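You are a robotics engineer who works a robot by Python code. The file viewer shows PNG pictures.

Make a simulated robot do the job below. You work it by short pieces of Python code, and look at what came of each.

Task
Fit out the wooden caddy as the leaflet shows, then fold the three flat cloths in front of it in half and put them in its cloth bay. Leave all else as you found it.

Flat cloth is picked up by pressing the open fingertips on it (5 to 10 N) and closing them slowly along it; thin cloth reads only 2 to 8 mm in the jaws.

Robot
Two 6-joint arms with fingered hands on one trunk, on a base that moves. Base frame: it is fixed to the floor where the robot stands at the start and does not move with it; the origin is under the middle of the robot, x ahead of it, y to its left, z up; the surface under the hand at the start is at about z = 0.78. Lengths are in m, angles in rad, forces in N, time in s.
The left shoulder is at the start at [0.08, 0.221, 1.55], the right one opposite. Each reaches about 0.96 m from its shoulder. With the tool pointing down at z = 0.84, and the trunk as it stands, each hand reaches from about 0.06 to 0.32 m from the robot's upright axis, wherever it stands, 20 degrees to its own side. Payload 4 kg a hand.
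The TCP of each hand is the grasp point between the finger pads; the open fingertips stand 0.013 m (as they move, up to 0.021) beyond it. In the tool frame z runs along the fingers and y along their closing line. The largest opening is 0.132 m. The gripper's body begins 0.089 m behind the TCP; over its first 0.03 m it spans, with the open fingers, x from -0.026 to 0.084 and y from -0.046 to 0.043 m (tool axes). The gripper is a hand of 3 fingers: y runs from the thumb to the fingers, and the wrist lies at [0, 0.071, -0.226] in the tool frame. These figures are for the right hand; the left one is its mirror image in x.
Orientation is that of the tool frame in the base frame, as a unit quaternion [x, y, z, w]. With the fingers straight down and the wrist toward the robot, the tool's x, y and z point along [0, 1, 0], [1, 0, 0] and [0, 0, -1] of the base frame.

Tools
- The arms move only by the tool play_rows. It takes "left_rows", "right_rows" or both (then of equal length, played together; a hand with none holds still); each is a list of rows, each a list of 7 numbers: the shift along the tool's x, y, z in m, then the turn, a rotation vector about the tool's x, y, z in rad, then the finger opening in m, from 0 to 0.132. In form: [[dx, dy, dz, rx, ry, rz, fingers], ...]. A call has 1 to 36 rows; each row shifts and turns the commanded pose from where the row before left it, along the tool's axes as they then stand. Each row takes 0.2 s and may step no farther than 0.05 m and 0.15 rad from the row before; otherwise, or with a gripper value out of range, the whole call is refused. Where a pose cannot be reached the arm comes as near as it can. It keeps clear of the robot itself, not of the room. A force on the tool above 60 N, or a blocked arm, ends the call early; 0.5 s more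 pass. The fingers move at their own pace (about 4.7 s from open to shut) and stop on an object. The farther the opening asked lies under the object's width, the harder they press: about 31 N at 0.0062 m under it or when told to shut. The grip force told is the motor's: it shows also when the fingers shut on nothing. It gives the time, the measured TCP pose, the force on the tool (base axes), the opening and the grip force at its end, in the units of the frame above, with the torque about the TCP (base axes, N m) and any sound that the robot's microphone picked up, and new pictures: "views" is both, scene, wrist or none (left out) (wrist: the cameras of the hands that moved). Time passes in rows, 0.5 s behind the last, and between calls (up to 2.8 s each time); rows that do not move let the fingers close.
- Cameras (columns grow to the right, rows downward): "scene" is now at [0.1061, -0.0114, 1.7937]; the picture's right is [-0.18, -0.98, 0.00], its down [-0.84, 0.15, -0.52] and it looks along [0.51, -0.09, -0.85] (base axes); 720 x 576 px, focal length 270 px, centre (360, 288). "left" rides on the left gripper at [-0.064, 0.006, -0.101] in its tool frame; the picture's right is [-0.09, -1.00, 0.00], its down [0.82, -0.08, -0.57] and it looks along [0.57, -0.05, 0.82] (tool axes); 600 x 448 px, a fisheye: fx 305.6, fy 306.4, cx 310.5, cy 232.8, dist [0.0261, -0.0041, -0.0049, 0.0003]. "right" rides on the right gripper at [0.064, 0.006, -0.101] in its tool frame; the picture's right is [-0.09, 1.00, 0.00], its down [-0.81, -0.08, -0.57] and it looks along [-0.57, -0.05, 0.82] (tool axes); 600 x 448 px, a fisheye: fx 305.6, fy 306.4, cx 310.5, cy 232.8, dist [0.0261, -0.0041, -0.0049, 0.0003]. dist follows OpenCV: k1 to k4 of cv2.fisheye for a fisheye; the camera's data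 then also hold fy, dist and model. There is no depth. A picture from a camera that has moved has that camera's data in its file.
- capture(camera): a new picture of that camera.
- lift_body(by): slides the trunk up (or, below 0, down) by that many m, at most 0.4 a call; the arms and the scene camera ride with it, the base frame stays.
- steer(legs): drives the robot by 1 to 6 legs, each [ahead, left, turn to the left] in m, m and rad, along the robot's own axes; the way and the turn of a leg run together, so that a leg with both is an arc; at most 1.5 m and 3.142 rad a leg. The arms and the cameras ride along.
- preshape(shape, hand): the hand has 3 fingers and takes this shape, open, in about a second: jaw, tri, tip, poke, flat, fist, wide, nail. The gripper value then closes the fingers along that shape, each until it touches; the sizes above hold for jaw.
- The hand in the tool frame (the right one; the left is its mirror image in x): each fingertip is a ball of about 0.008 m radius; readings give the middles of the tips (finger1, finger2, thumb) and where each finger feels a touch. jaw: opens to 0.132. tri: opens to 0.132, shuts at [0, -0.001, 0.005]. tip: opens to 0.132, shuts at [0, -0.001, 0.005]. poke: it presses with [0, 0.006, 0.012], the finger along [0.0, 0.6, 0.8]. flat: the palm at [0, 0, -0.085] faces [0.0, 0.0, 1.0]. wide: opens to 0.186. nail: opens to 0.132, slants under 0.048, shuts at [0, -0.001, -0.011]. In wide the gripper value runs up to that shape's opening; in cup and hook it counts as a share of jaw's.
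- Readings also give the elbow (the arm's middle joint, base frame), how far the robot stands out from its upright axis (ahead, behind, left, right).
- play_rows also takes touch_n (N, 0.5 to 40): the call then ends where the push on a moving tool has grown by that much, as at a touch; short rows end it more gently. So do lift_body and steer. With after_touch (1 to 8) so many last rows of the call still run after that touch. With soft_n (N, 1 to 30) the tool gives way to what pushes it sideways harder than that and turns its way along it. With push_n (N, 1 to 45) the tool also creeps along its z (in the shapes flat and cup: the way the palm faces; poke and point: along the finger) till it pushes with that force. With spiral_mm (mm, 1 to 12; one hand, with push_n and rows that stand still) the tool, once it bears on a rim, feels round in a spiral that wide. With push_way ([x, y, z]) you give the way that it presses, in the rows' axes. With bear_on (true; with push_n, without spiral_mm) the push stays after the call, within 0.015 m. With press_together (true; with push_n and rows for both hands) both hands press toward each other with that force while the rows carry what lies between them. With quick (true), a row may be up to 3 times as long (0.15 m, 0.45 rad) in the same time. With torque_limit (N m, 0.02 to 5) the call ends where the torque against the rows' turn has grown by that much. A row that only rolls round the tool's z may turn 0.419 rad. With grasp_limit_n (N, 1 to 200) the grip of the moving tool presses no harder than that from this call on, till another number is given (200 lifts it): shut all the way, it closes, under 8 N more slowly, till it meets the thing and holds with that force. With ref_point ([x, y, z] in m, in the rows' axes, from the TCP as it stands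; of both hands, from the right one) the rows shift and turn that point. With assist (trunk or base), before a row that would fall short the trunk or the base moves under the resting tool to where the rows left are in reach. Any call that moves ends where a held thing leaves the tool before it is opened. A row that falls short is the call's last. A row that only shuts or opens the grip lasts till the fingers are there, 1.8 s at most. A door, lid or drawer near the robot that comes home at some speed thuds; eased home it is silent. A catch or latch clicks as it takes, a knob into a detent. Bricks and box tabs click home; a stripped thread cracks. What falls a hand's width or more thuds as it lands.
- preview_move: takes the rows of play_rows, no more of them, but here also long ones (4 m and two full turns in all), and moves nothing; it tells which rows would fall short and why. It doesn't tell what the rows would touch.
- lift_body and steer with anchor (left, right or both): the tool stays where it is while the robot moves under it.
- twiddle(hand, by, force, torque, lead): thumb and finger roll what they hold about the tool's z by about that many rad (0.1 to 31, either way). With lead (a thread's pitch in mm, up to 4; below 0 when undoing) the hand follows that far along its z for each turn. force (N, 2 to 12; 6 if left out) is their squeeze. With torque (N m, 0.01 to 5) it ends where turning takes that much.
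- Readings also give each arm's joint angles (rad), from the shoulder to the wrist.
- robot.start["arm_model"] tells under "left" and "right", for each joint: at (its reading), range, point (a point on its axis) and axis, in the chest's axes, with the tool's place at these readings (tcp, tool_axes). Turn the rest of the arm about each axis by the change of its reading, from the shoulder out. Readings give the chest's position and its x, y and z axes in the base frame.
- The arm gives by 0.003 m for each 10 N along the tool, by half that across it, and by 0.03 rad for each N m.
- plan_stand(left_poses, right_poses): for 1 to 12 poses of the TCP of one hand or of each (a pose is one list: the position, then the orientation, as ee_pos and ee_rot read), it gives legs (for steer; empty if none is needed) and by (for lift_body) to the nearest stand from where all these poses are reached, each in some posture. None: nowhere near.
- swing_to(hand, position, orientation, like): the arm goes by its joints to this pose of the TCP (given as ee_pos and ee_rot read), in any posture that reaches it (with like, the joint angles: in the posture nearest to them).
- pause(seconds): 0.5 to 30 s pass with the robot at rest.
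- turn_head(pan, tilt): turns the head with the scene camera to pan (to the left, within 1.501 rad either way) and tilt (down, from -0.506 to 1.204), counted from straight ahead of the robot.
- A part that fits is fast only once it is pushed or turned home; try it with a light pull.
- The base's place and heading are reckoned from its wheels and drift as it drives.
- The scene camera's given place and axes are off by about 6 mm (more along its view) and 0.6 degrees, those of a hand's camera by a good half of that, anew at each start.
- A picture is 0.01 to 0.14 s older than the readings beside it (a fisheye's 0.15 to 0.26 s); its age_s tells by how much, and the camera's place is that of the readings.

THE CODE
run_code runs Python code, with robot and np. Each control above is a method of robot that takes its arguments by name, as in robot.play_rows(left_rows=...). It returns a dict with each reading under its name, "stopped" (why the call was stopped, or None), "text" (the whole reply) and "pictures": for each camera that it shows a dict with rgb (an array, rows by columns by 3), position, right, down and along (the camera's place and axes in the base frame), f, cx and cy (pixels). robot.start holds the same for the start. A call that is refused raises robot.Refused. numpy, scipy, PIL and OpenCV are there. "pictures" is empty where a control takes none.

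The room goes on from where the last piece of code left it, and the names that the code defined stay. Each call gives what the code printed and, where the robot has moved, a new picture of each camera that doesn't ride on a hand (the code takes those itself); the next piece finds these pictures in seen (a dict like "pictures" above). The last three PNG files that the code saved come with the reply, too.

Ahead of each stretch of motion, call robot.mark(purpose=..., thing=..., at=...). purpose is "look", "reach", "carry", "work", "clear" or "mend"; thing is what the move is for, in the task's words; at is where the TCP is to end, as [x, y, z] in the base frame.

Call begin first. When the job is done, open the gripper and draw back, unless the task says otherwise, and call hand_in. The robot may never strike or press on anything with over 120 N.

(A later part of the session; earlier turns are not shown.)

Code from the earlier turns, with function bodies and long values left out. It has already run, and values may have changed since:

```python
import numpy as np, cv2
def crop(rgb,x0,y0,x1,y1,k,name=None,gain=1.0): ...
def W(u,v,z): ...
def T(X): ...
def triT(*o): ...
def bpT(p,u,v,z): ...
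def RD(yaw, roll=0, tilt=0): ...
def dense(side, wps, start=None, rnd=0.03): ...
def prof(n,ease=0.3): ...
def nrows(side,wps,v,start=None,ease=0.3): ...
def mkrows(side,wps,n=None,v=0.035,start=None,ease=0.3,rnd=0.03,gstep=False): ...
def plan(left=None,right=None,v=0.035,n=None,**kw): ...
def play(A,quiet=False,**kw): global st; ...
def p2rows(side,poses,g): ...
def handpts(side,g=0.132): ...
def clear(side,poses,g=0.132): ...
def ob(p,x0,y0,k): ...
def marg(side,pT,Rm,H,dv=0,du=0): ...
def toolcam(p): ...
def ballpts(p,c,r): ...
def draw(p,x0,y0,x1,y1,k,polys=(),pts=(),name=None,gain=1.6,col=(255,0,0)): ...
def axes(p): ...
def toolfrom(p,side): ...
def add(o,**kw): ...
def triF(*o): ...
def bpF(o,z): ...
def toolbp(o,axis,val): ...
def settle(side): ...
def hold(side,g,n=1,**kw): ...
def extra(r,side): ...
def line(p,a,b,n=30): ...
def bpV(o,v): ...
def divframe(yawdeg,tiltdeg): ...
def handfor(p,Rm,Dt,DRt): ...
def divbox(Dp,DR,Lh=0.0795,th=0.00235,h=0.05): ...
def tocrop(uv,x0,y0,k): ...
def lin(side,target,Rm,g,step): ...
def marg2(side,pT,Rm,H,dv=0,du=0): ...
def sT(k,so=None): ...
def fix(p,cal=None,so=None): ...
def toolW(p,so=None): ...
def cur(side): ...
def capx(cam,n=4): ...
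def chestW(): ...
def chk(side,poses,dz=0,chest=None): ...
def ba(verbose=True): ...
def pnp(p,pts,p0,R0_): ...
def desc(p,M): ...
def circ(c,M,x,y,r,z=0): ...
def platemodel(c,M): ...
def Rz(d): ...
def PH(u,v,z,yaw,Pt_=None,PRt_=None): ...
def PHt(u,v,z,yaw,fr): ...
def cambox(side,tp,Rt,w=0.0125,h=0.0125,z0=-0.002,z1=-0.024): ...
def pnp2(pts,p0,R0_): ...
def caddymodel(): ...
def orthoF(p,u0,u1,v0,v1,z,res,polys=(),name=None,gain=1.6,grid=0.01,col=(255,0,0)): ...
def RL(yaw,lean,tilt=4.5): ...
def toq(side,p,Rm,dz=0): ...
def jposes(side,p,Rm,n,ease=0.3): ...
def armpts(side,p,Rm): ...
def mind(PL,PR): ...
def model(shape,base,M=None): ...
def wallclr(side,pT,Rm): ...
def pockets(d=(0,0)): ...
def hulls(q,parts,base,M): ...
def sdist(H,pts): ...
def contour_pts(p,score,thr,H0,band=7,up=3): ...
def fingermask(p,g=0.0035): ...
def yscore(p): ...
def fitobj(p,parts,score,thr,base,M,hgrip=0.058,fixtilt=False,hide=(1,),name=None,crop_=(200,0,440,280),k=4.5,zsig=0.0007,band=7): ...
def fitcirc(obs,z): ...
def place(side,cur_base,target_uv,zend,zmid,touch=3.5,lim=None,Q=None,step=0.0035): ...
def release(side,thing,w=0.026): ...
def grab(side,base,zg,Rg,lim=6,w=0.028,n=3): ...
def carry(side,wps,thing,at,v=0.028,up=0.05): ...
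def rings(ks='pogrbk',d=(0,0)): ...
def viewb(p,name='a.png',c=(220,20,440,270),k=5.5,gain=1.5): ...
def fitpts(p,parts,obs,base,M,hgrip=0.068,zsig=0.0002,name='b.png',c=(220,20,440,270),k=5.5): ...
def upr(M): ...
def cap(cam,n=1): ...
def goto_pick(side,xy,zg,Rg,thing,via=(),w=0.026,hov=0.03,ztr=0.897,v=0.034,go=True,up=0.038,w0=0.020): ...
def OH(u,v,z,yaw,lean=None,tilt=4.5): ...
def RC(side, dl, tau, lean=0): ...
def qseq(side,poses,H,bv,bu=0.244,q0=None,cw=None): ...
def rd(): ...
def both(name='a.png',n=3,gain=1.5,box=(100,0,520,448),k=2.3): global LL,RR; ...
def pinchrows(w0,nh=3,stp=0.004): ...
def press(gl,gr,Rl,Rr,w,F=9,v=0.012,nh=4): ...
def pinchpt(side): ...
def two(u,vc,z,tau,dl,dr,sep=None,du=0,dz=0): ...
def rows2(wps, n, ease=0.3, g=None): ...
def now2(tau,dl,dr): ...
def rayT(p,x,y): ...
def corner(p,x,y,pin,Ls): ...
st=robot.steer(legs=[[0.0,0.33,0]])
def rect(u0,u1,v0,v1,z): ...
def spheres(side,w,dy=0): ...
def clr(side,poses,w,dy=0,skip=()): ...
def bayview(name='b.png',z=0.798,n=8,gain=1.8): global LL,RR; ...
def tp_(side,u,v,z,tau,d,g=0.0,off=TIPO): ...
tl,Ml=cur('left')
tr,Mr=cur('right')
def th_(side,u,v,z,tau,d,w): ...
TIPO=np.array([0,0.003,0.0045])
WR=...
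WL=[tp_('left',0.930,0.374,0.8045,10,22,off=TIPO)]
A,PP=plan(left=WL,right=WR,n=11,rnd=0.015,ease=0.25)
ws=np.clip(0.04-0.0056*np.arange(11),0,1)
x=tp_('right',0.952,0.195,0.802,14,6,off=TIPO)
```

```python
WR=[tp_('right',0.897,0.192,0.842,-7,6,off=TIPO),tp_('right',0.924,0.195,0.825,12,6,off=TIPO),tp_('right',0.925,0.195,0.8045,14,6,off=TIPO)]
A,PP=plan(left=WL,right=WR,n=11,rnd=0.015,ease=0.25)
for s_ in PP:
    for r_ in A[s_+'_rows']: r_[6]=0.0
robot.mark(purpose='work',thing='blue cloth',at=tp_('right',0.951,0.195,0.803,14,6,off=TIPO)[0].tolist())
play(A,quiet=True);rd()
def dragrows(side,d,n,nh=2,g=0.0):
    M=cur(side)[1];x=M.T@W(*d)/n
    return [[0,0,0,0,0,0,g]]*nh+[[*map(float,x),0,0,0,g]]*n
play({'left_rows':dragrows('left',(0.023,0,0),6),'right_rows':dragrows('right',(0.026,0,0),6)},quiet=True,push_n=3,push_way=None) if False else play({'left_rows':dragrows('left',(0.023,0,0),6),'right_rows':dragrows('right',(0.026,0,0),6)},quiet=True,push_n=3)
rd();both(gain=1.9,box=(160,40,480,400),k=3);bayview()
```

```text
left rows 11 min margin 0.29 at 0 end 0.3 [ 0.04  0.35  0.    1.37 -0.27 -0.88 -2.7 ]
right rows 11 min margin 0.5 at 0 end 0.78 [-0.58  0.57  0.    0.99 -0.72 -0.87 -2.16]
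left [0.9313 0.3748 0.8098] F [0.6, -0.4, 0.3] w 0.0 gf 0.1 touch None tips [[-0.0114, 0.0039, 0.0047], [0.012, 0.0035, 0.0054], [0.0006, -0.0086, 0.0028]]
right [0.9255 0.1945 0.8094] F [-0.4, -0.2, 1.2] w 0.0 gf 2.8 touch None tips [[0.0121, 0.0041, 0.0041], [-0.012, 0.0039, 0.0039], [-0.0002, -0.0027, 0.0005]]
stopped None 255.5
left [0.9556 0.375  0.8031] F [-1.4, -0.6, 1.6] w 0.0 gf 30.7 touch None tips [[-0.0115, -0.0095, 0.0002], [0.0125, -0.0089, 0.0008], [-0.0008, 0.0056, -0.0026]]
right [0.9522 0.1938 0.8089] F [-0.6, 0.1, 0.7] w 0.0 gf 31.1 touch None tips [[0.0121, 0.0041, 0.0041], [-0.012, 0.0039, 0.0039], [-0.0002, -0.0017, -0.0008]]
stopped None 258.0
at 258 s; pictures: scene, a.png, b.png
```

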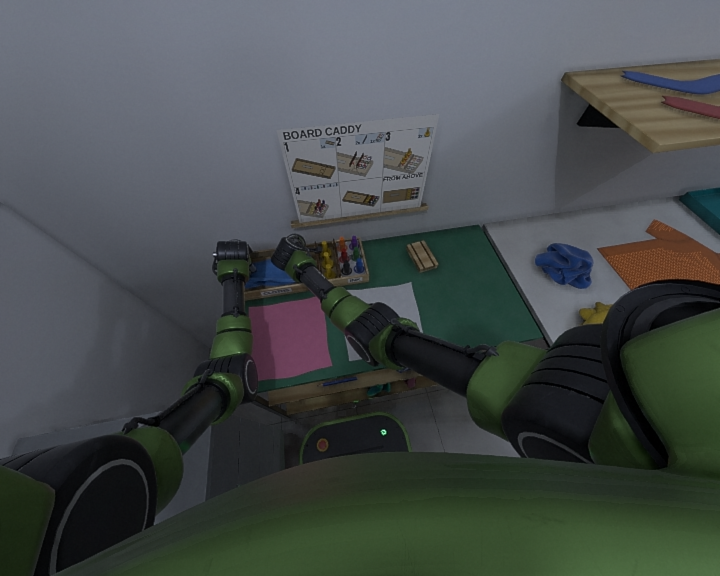

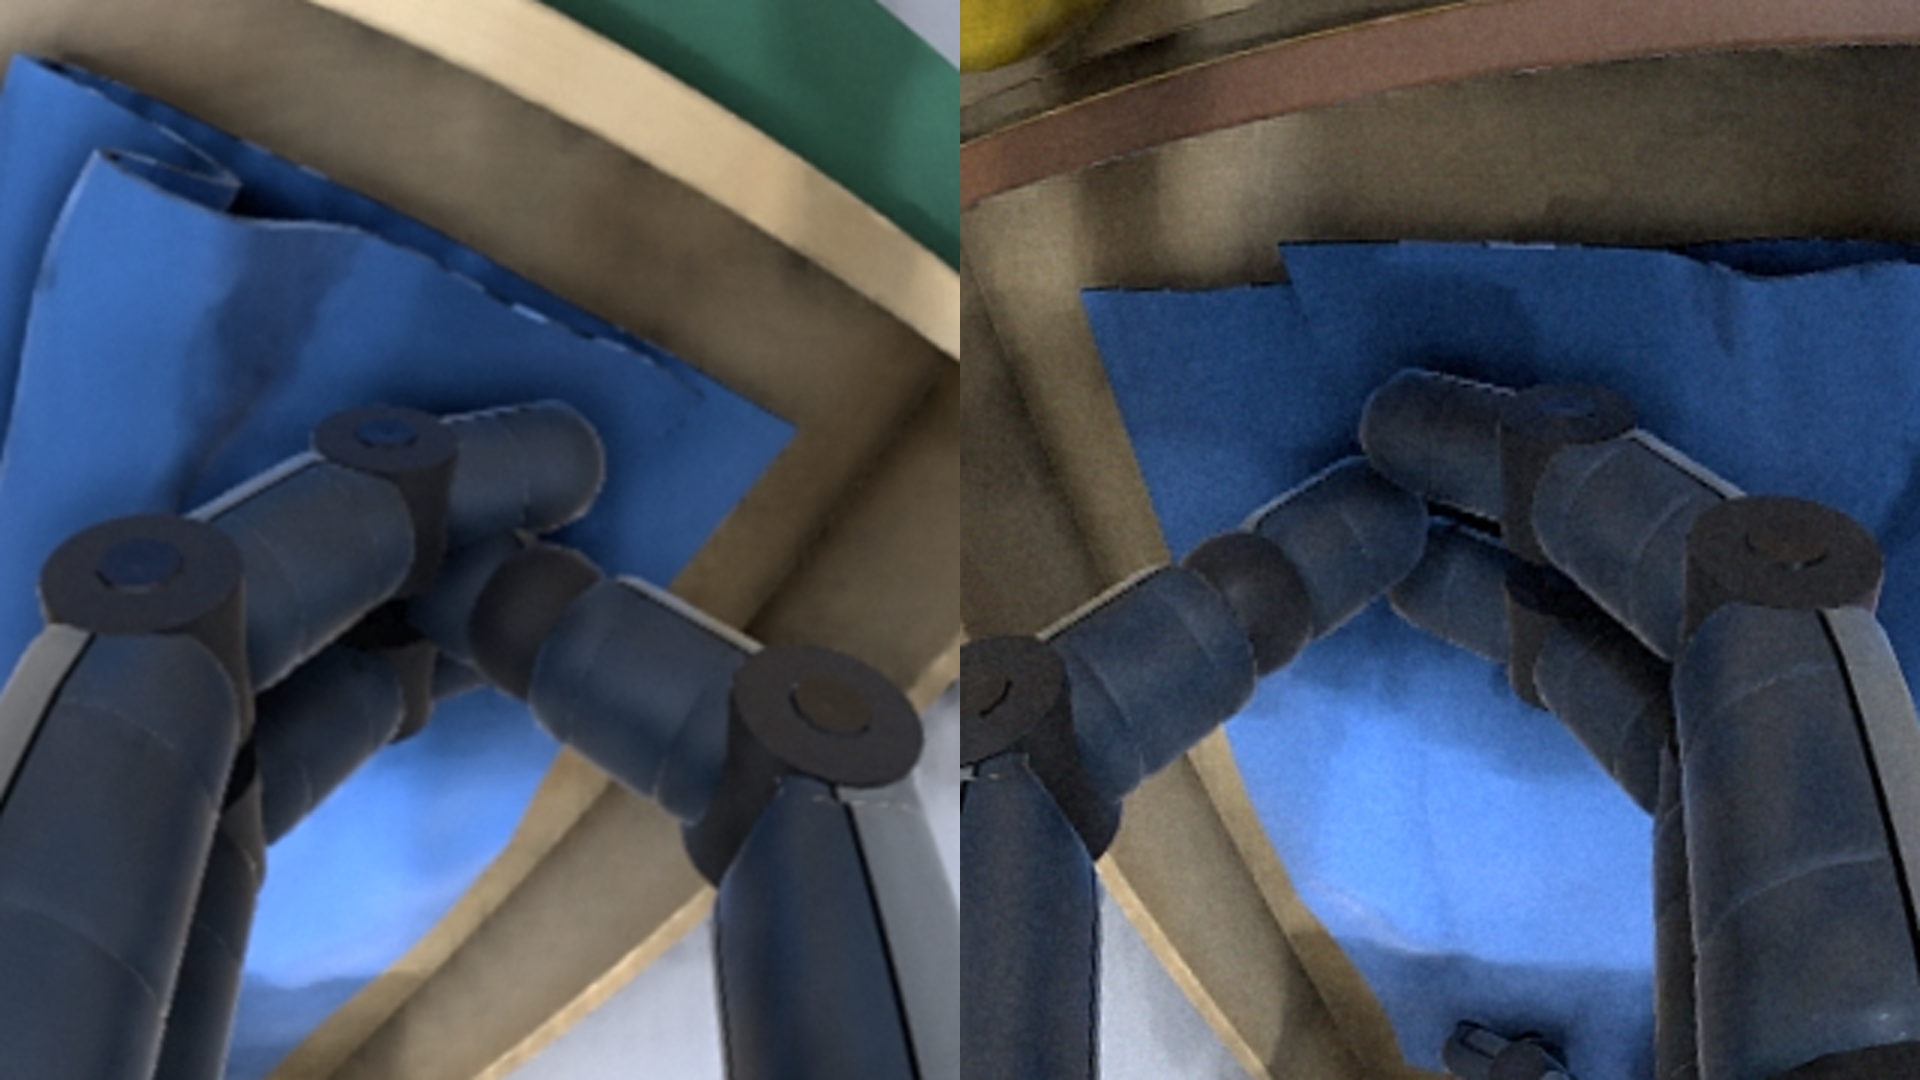

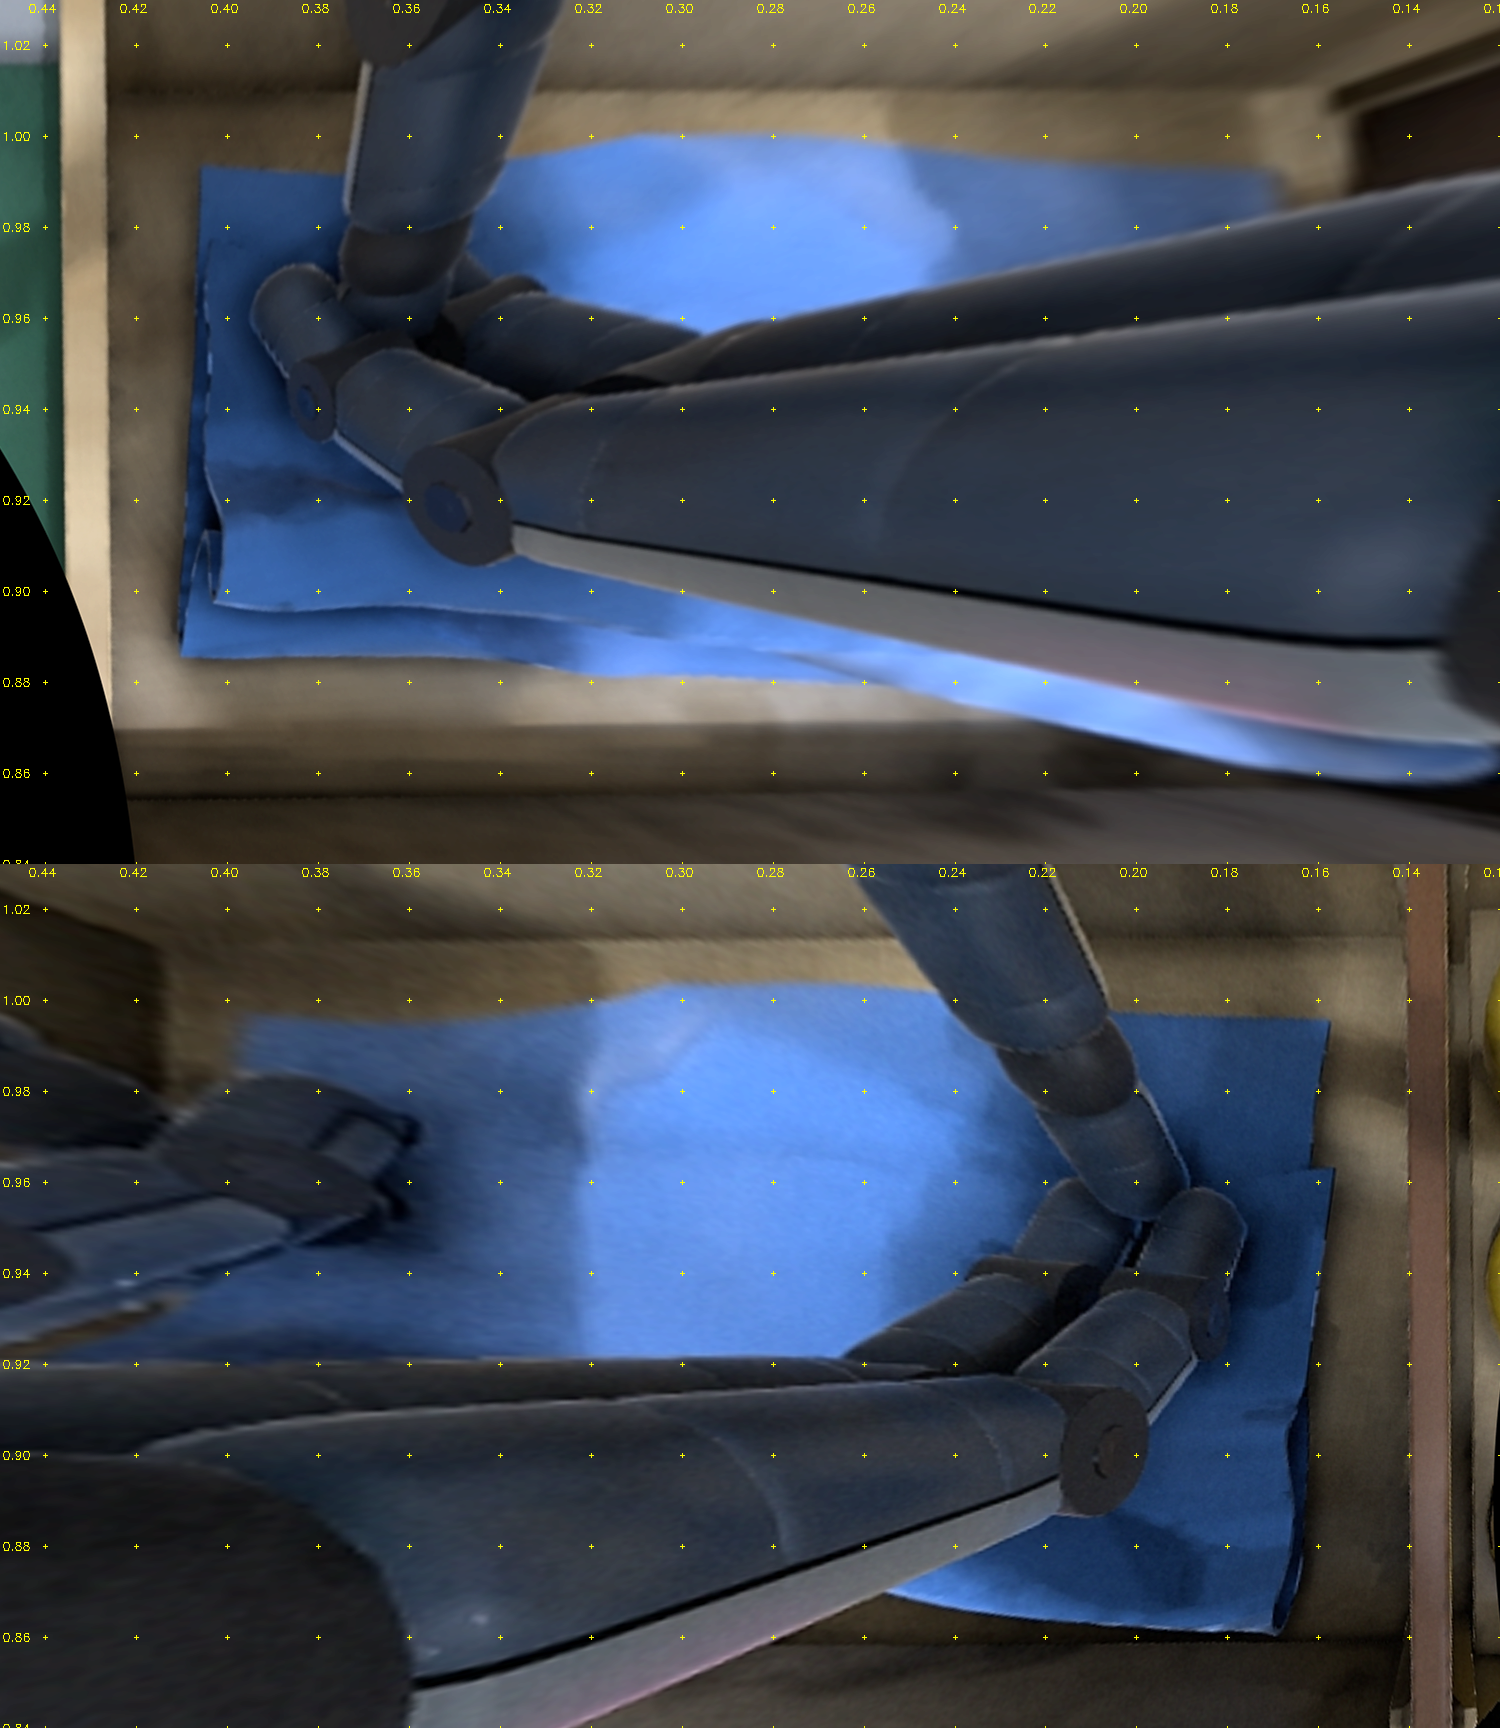

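```python
tl,Ml=cur('left');tr,Mr=cur('right')
WK=0.025
kpose=lambda z,ut=0.982,w=WK:th_('left',ut,0.252,z,0,8,w)
WO=0.072
WL=[(tl+W(-0.002,0,0.022),Ml,0.0),(W(0.952,0.36,0.835),RC('left',20,8),WK),(W(0.955,0.30,0.835),RC('left',14,4),WK),kpose(0.825),kpose(0.8075)]
WR=[(tr+W(-0.006,0,0.035),Mr,0.0),(W(0.88,0.19,0.885),RC('right',6,12),0.03),(W(0.78,0.10,0.895),RC('right',8,6),WO),(W(0.70,-0.08,0.885),RC('right',18,0),WO),(W(0.685,-0.15,0.86),RC('right',22,0),WO)]
A,PP=plan(left=WL,right=WR,n=18,rnd=0.02,ease=0.25)
print(mind(PP['left'],PP['right']));print(clr('left',PP['left'][1:],WK,skip=('floor','table')),clr('right',PP['right'][:5],0.01,skip=('floor','table')),clr('right',PP['right'][5:],0.05,skip=('floor','table')))
print(clr('left',[kpose(0.804,0.982,0.002)[:2]],0.002,skip=('floor','table')),clr('left',[kpose(0.804)[:2]],WK,skip=('floor','table')))
print(robot.preview_move(**A)['text'])
```

```text
left rows 18 min margin 0.2 at 14 end 0.21 [-0.16  0.56  0.    1.07 -0.23 -0.97 -2.79]
right rows 18 min margin 0.2 at 17 end 0.2 [ 0.03 -0.18  0.    2.19 -0.24 -1.35 -2.81]
[0.15 0.15 0.15 0.15 0.15 0.16 0.18 0.19 0.21 0.23 0.26 0.29 0.31 0.34 0.36 0.38 0.39 0.4 ]
[('back', (0.0069, 16)), ('wall', (0.0147, 14)), ('left', (0.0275, 0))] [('ledge', (0.0302, 1)), ('back', (0.0318, 0)), ('div', (0.0334, 1))] [('pegs', (0.03, 1)), ('div', (0.0368, 1)), ('front', (0.0494, 0))]
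[('back', (0.0036, 0)), ('wall', (0.0102, 0)), ('ledge', (0.0249, 0))] [('back', (0.0047, 0)), ('wall', (0.0147, 0)), ('ledge', (0.0293, 0))]
every row is in reach
left fingertips at the last pose, as now bent (base frame): [[0.941, 0.35, 0.811], [0.947, 0.327, 0.81], [0.93, 0.335, 0.813]]
right fingertips at the last pose, as now bent (base frame): [[0.688, -0.096, 0.858], [0.695, -0.073, 0.856], [0.694, -0.086, 0.862]]
at 258 s; pictures: scene
```

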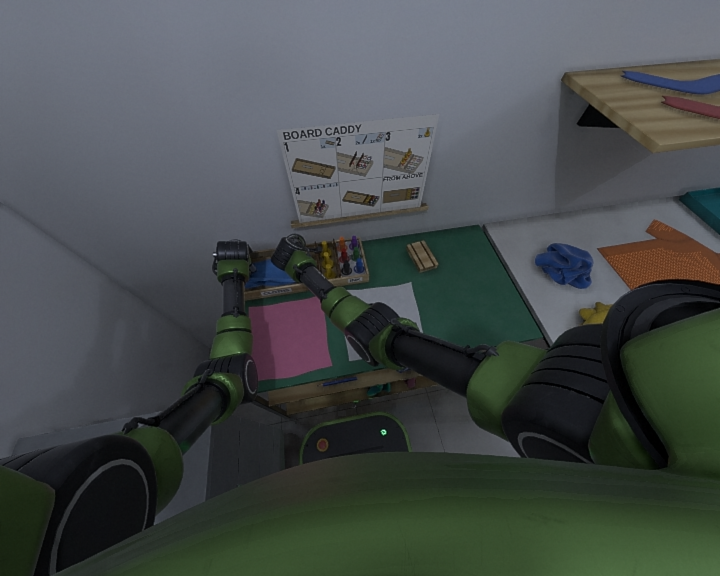

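```python
for i,r_ in enumerate(A['left_rows']): r_[6]=0.0 if i<2 else WK
for i,r_ in enumerate(A['right_rows']): r_[6]=0.0 if i<2 else WO
robot.mark(purpose='mend',thing='blue cloth',at=kpose(0.804)[0].tolist())
play(A,quiet=True);rd()
LL=capx('left',8);orthoF(LL,0.84,1.03,0.12,0.45,0.797,0.0002,gain=1.8,grid=0.02,name='b.png')
S6=capx('scene',8);orthoF(S6,0.84,1.03,0.12,0.45,0.797,0.0002,gain=1.8,grid=0.02,name='a.png');None
```

```text
left [0.9612 0.2487 0.8117] F [0.7, -0.3, -0.6] w 0.0257 gf 0.1 touch None tips [[-0.0117, 0.0202, 0.0058], [0.0119, 0.0208, 0.0058], [0.0, -0.0228, 0.0041]]
right [ 0.6858 -0.1507  0.8606] F [0.5, 0.1, 0.5] w 0.0726 gf 0.1 touch None tips [[0.012, 0.0443, 0.0057], [-0.0116, 0.0444, 0.0066], [-0.0001, -0.0453, 0.0047]]
stopped None 263.0
at 263 s; pictures: scene, b.png, a.png
```

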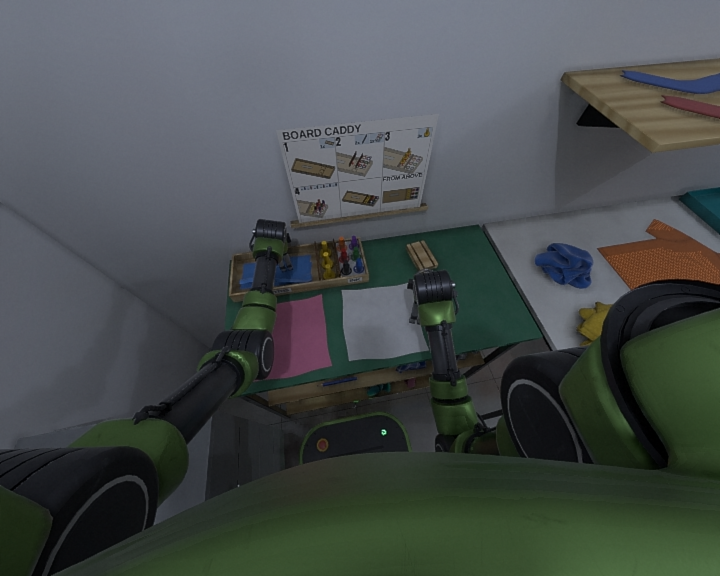

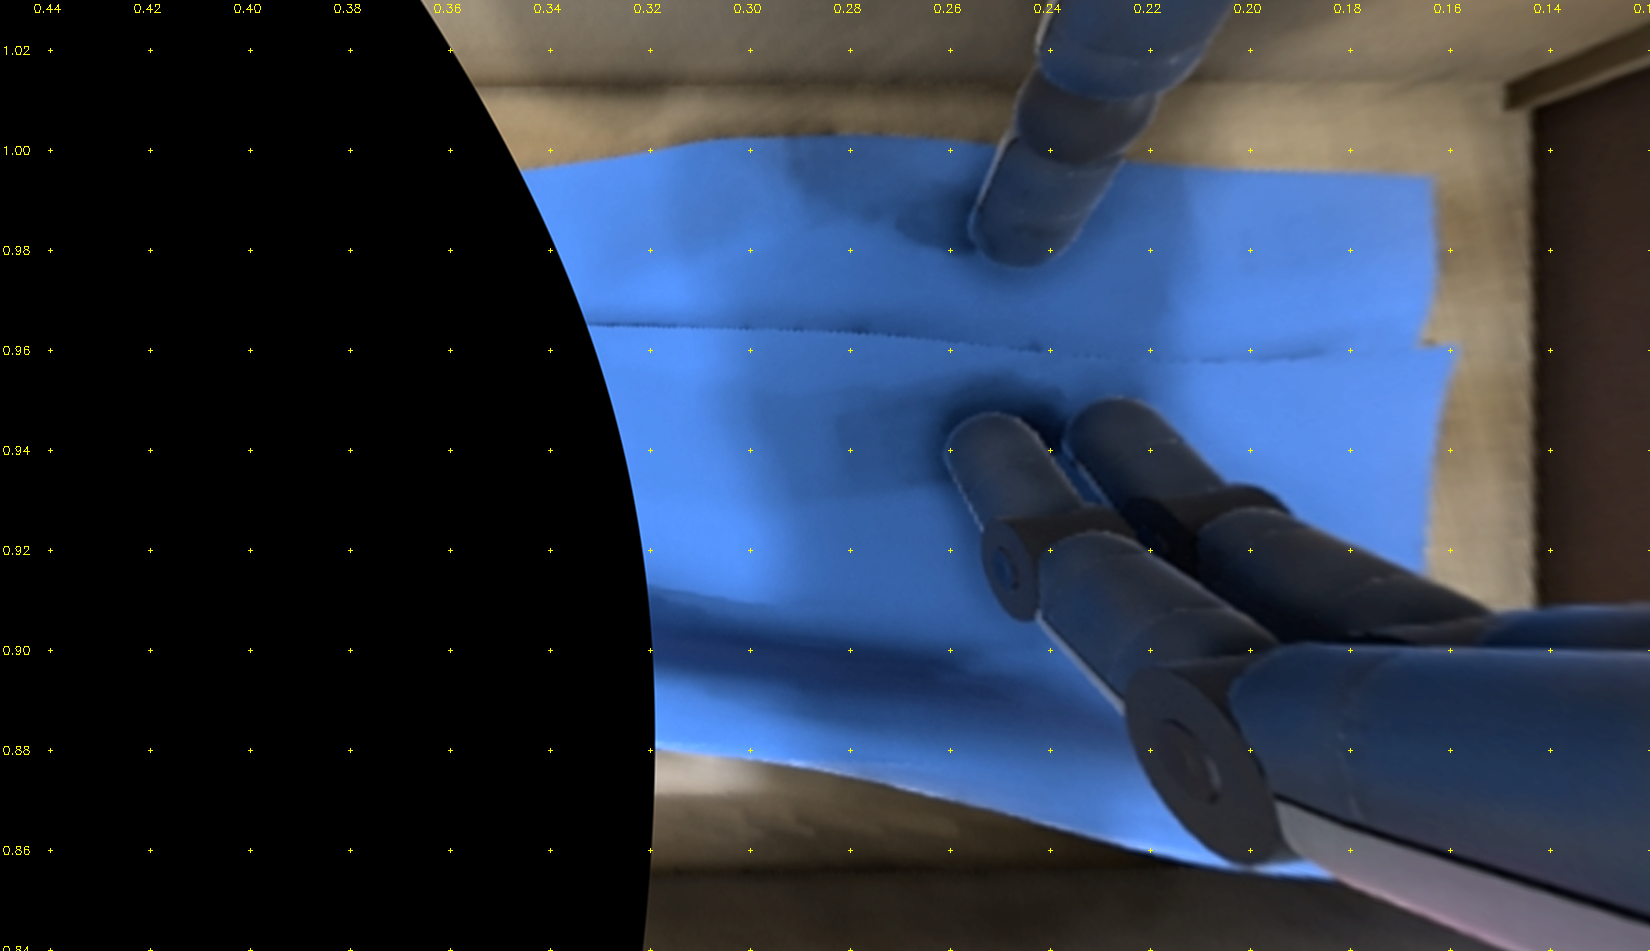

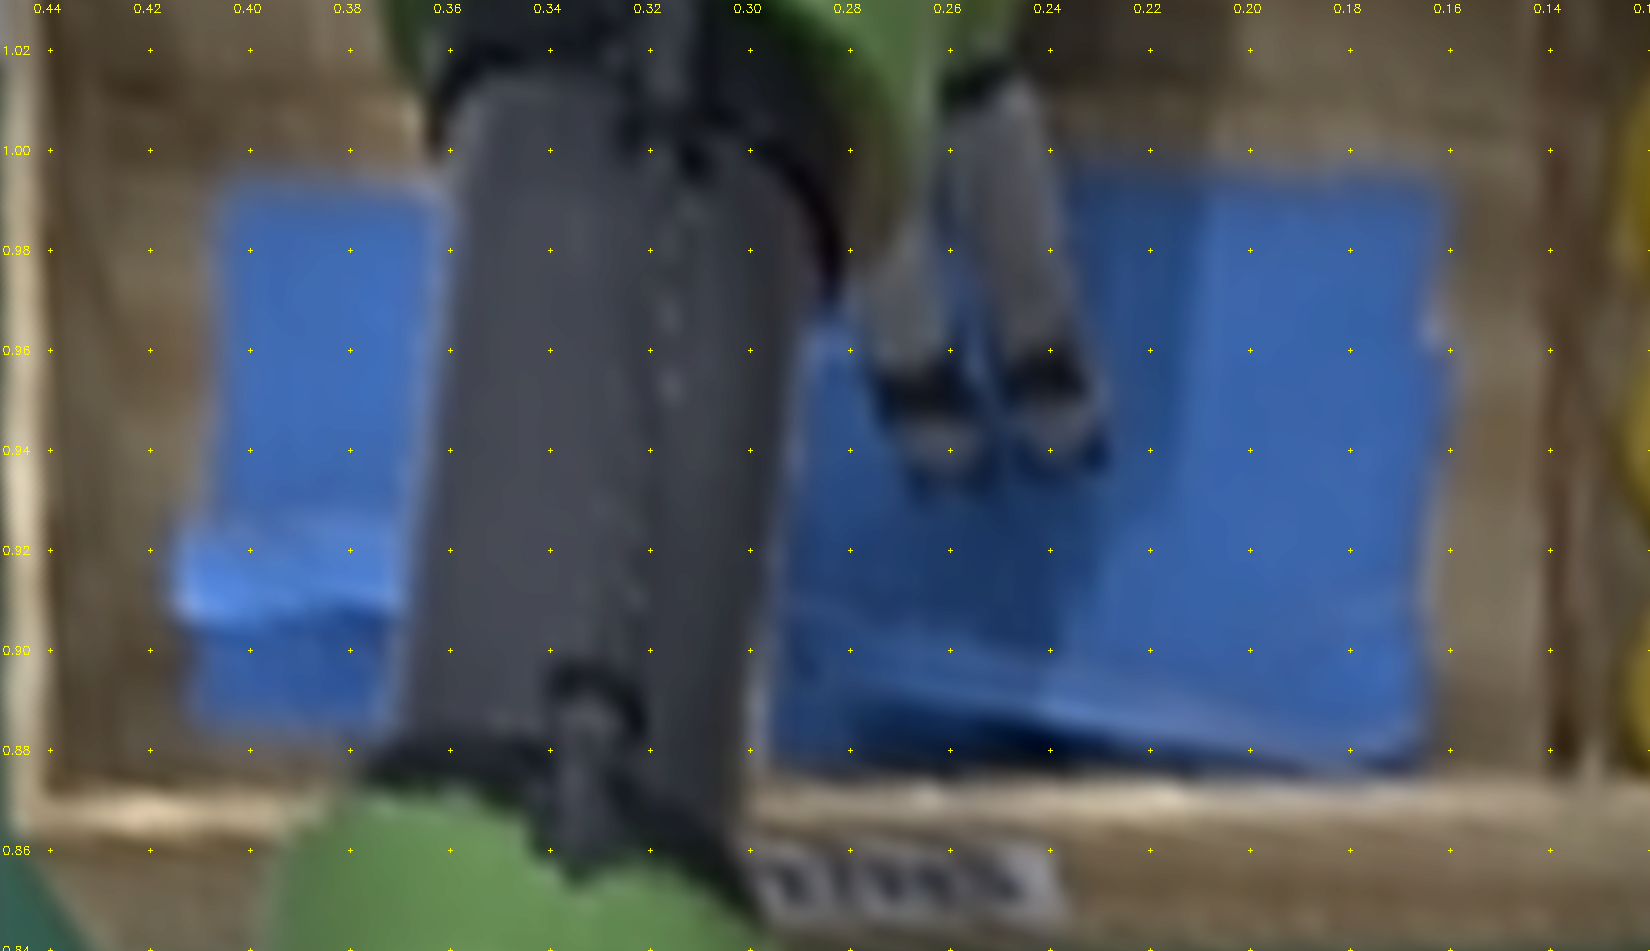

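```python
x=th_('left',0.982,0.252,0.8045,-3.5,8,WK)
play(lin('left',x[0],x[1],WK,0.003),quiet=True)
play({'left_rows':[[0,0,0,0,0,0,WK]]*3},quiet=True,push_n=7);rd()
if st['left_force'][2]>4:
    M=cur('left')[1];d=M.T@W(0.0112,0.0015,0)/4
    rows=[[*map(float,d+[0,0,0.0003]),0,0,0,0.003] for i in range(4)]
    play({'left_rows':rows},quiet=True,grasp_limit_n=200);rd()
LL=capx('left',8);orthoF(LL,0.84,1.03,0.12,0.45,0.797,0.0002,gain=1.8,grid=0.02,name='b.png');crop(LL['rgb'],160,60,480,380,4,'a.png',1.8)
```

```text
left [0.9625 0.2489 0.8092] F [0.6, -0.3, 5.5] w 0.0238 gf 0.0 touch None tips [[-0.0117, 0.0202, 0.0058], [0.0119, 0.0208, 0.0058], [-0.0002, -0.0195, 0.0035]]
right [ 0.6856 -0.1506  0.8607] F [0.1, 0.4, 0.5] w 0.0726 gf 0.1 touch None tips [[0.012, 0.0443, 0.0057], [-0.0116, 0.0444, 0.0066], [-0.0001, -0.0453, 0.0047]]
stopped None 265.1
left [0.972  0.2504 0.8065] F [-0.6, -2.0, 3.7] w 0.0046 gf 16.1 touch None tips [[-0.0115, 0.0047, 0.0024], [0.0133, 0.0024, 0.0028], [-0.0002, -0.0018, -0.0016]]
right [ 0.6855 -0.1506  0.8609] F [0.1, 0.2, 0.4] w 0.0726 gf 0.0 touch None tips [[0.012, 0.0443, 0.0057], [-0.0116, 0.0444, 0.0066], [-0.0001, -0.0453, 0.0047]]
stopped None 266.6
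at 267 s; pictures: scene, b.png, a.png
```

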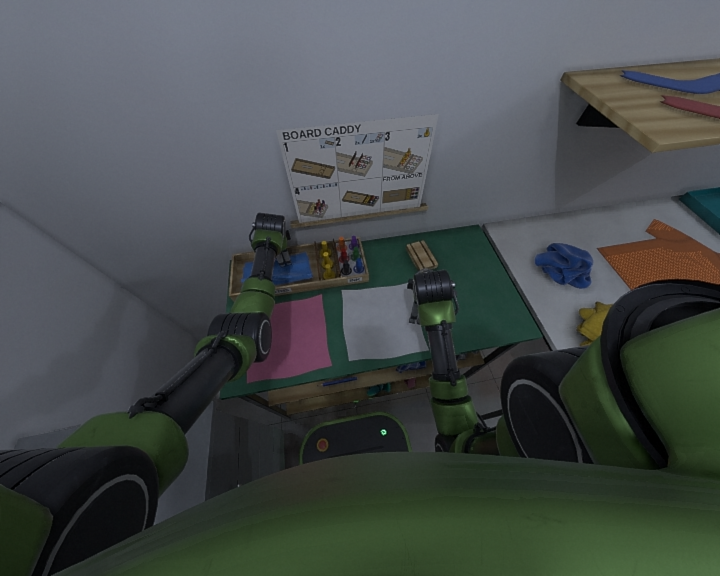

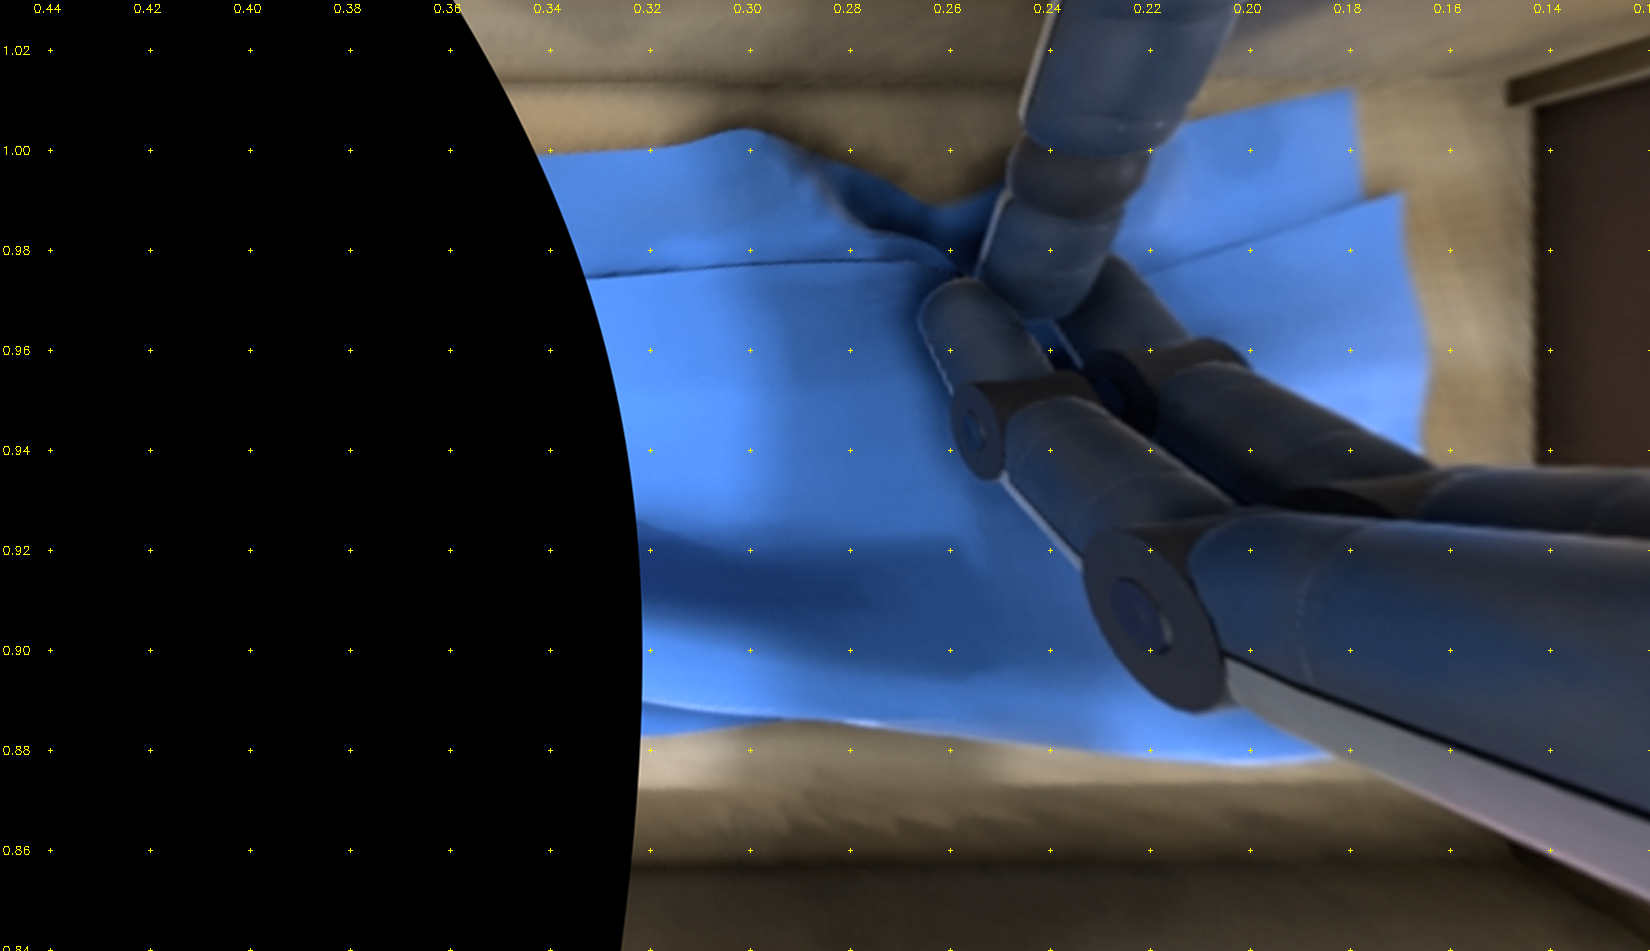

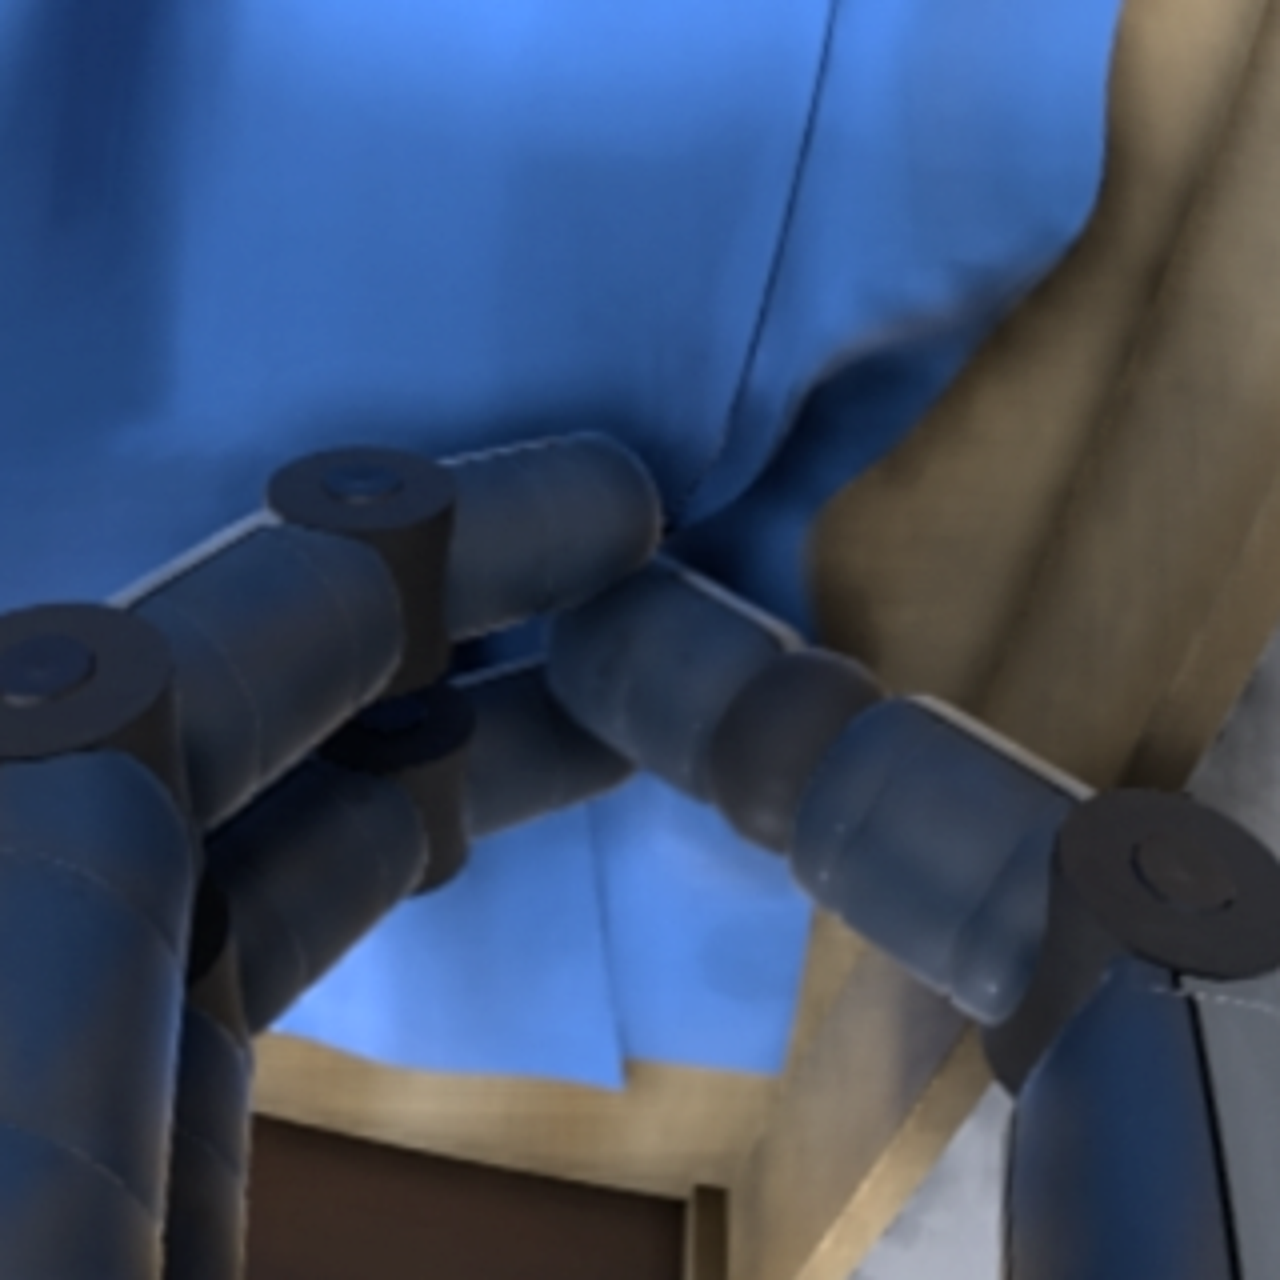

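```python
p,M=cur('left');up=lambda dz,du=0:[*map(float,M.T@W(du,0,dz)),0,0,0]
robot.mark(purpose='clear',thing='blue cloth',at=(p+W(-0.01,0,0.04)).tolist())
play({'left_rows':[up(0.005,-0.001)+[0.003],up(0.002,-0.002)+[0.02],up(0.002,-0.002)+[0.02],up(0.002)+[0.02],up(0.006,-0.001)+[0.02],up(0.012,-0.003)+[0.02],up(0.012,-0.004)+[0.02]]},quiet=True);rd()
LL=capx('left',8);orthoF(LL,0.84,1.03,0.12,0.45,0.797,0.0002,gain=1.8,grid=0.02,name='b.png')
S6=capx('scene',8);orthoF(S6,0.84,1.03,0.12,0.45,0.797,0.0002,gain=1.8,grid=0.02,name='a.png');None
```

```text
left [0.959  0.2501 0.8454] F [-0.3, -0.4, -0.3] w 0.0198 gf 0.2 touch None tips [[-0.0123, 0.0185, 0.0049], [0.0124, 0.0177, 0.0049], [-0.0001, -0.0191, 0.0036]]
right [ 0.6858 -0.1505  0.8608] F [0.3, 0.1, 0.3] w 0.0726 gf 0.1 touch None tips [[0.012, 0.0443, 0.0057], [-0.0116, 0.0444, 0.0066], [-0.0001, -0.0453, 0.0047]]
stopped None 269.3
at 269 s; pictures: scene, b.png, a.png
```

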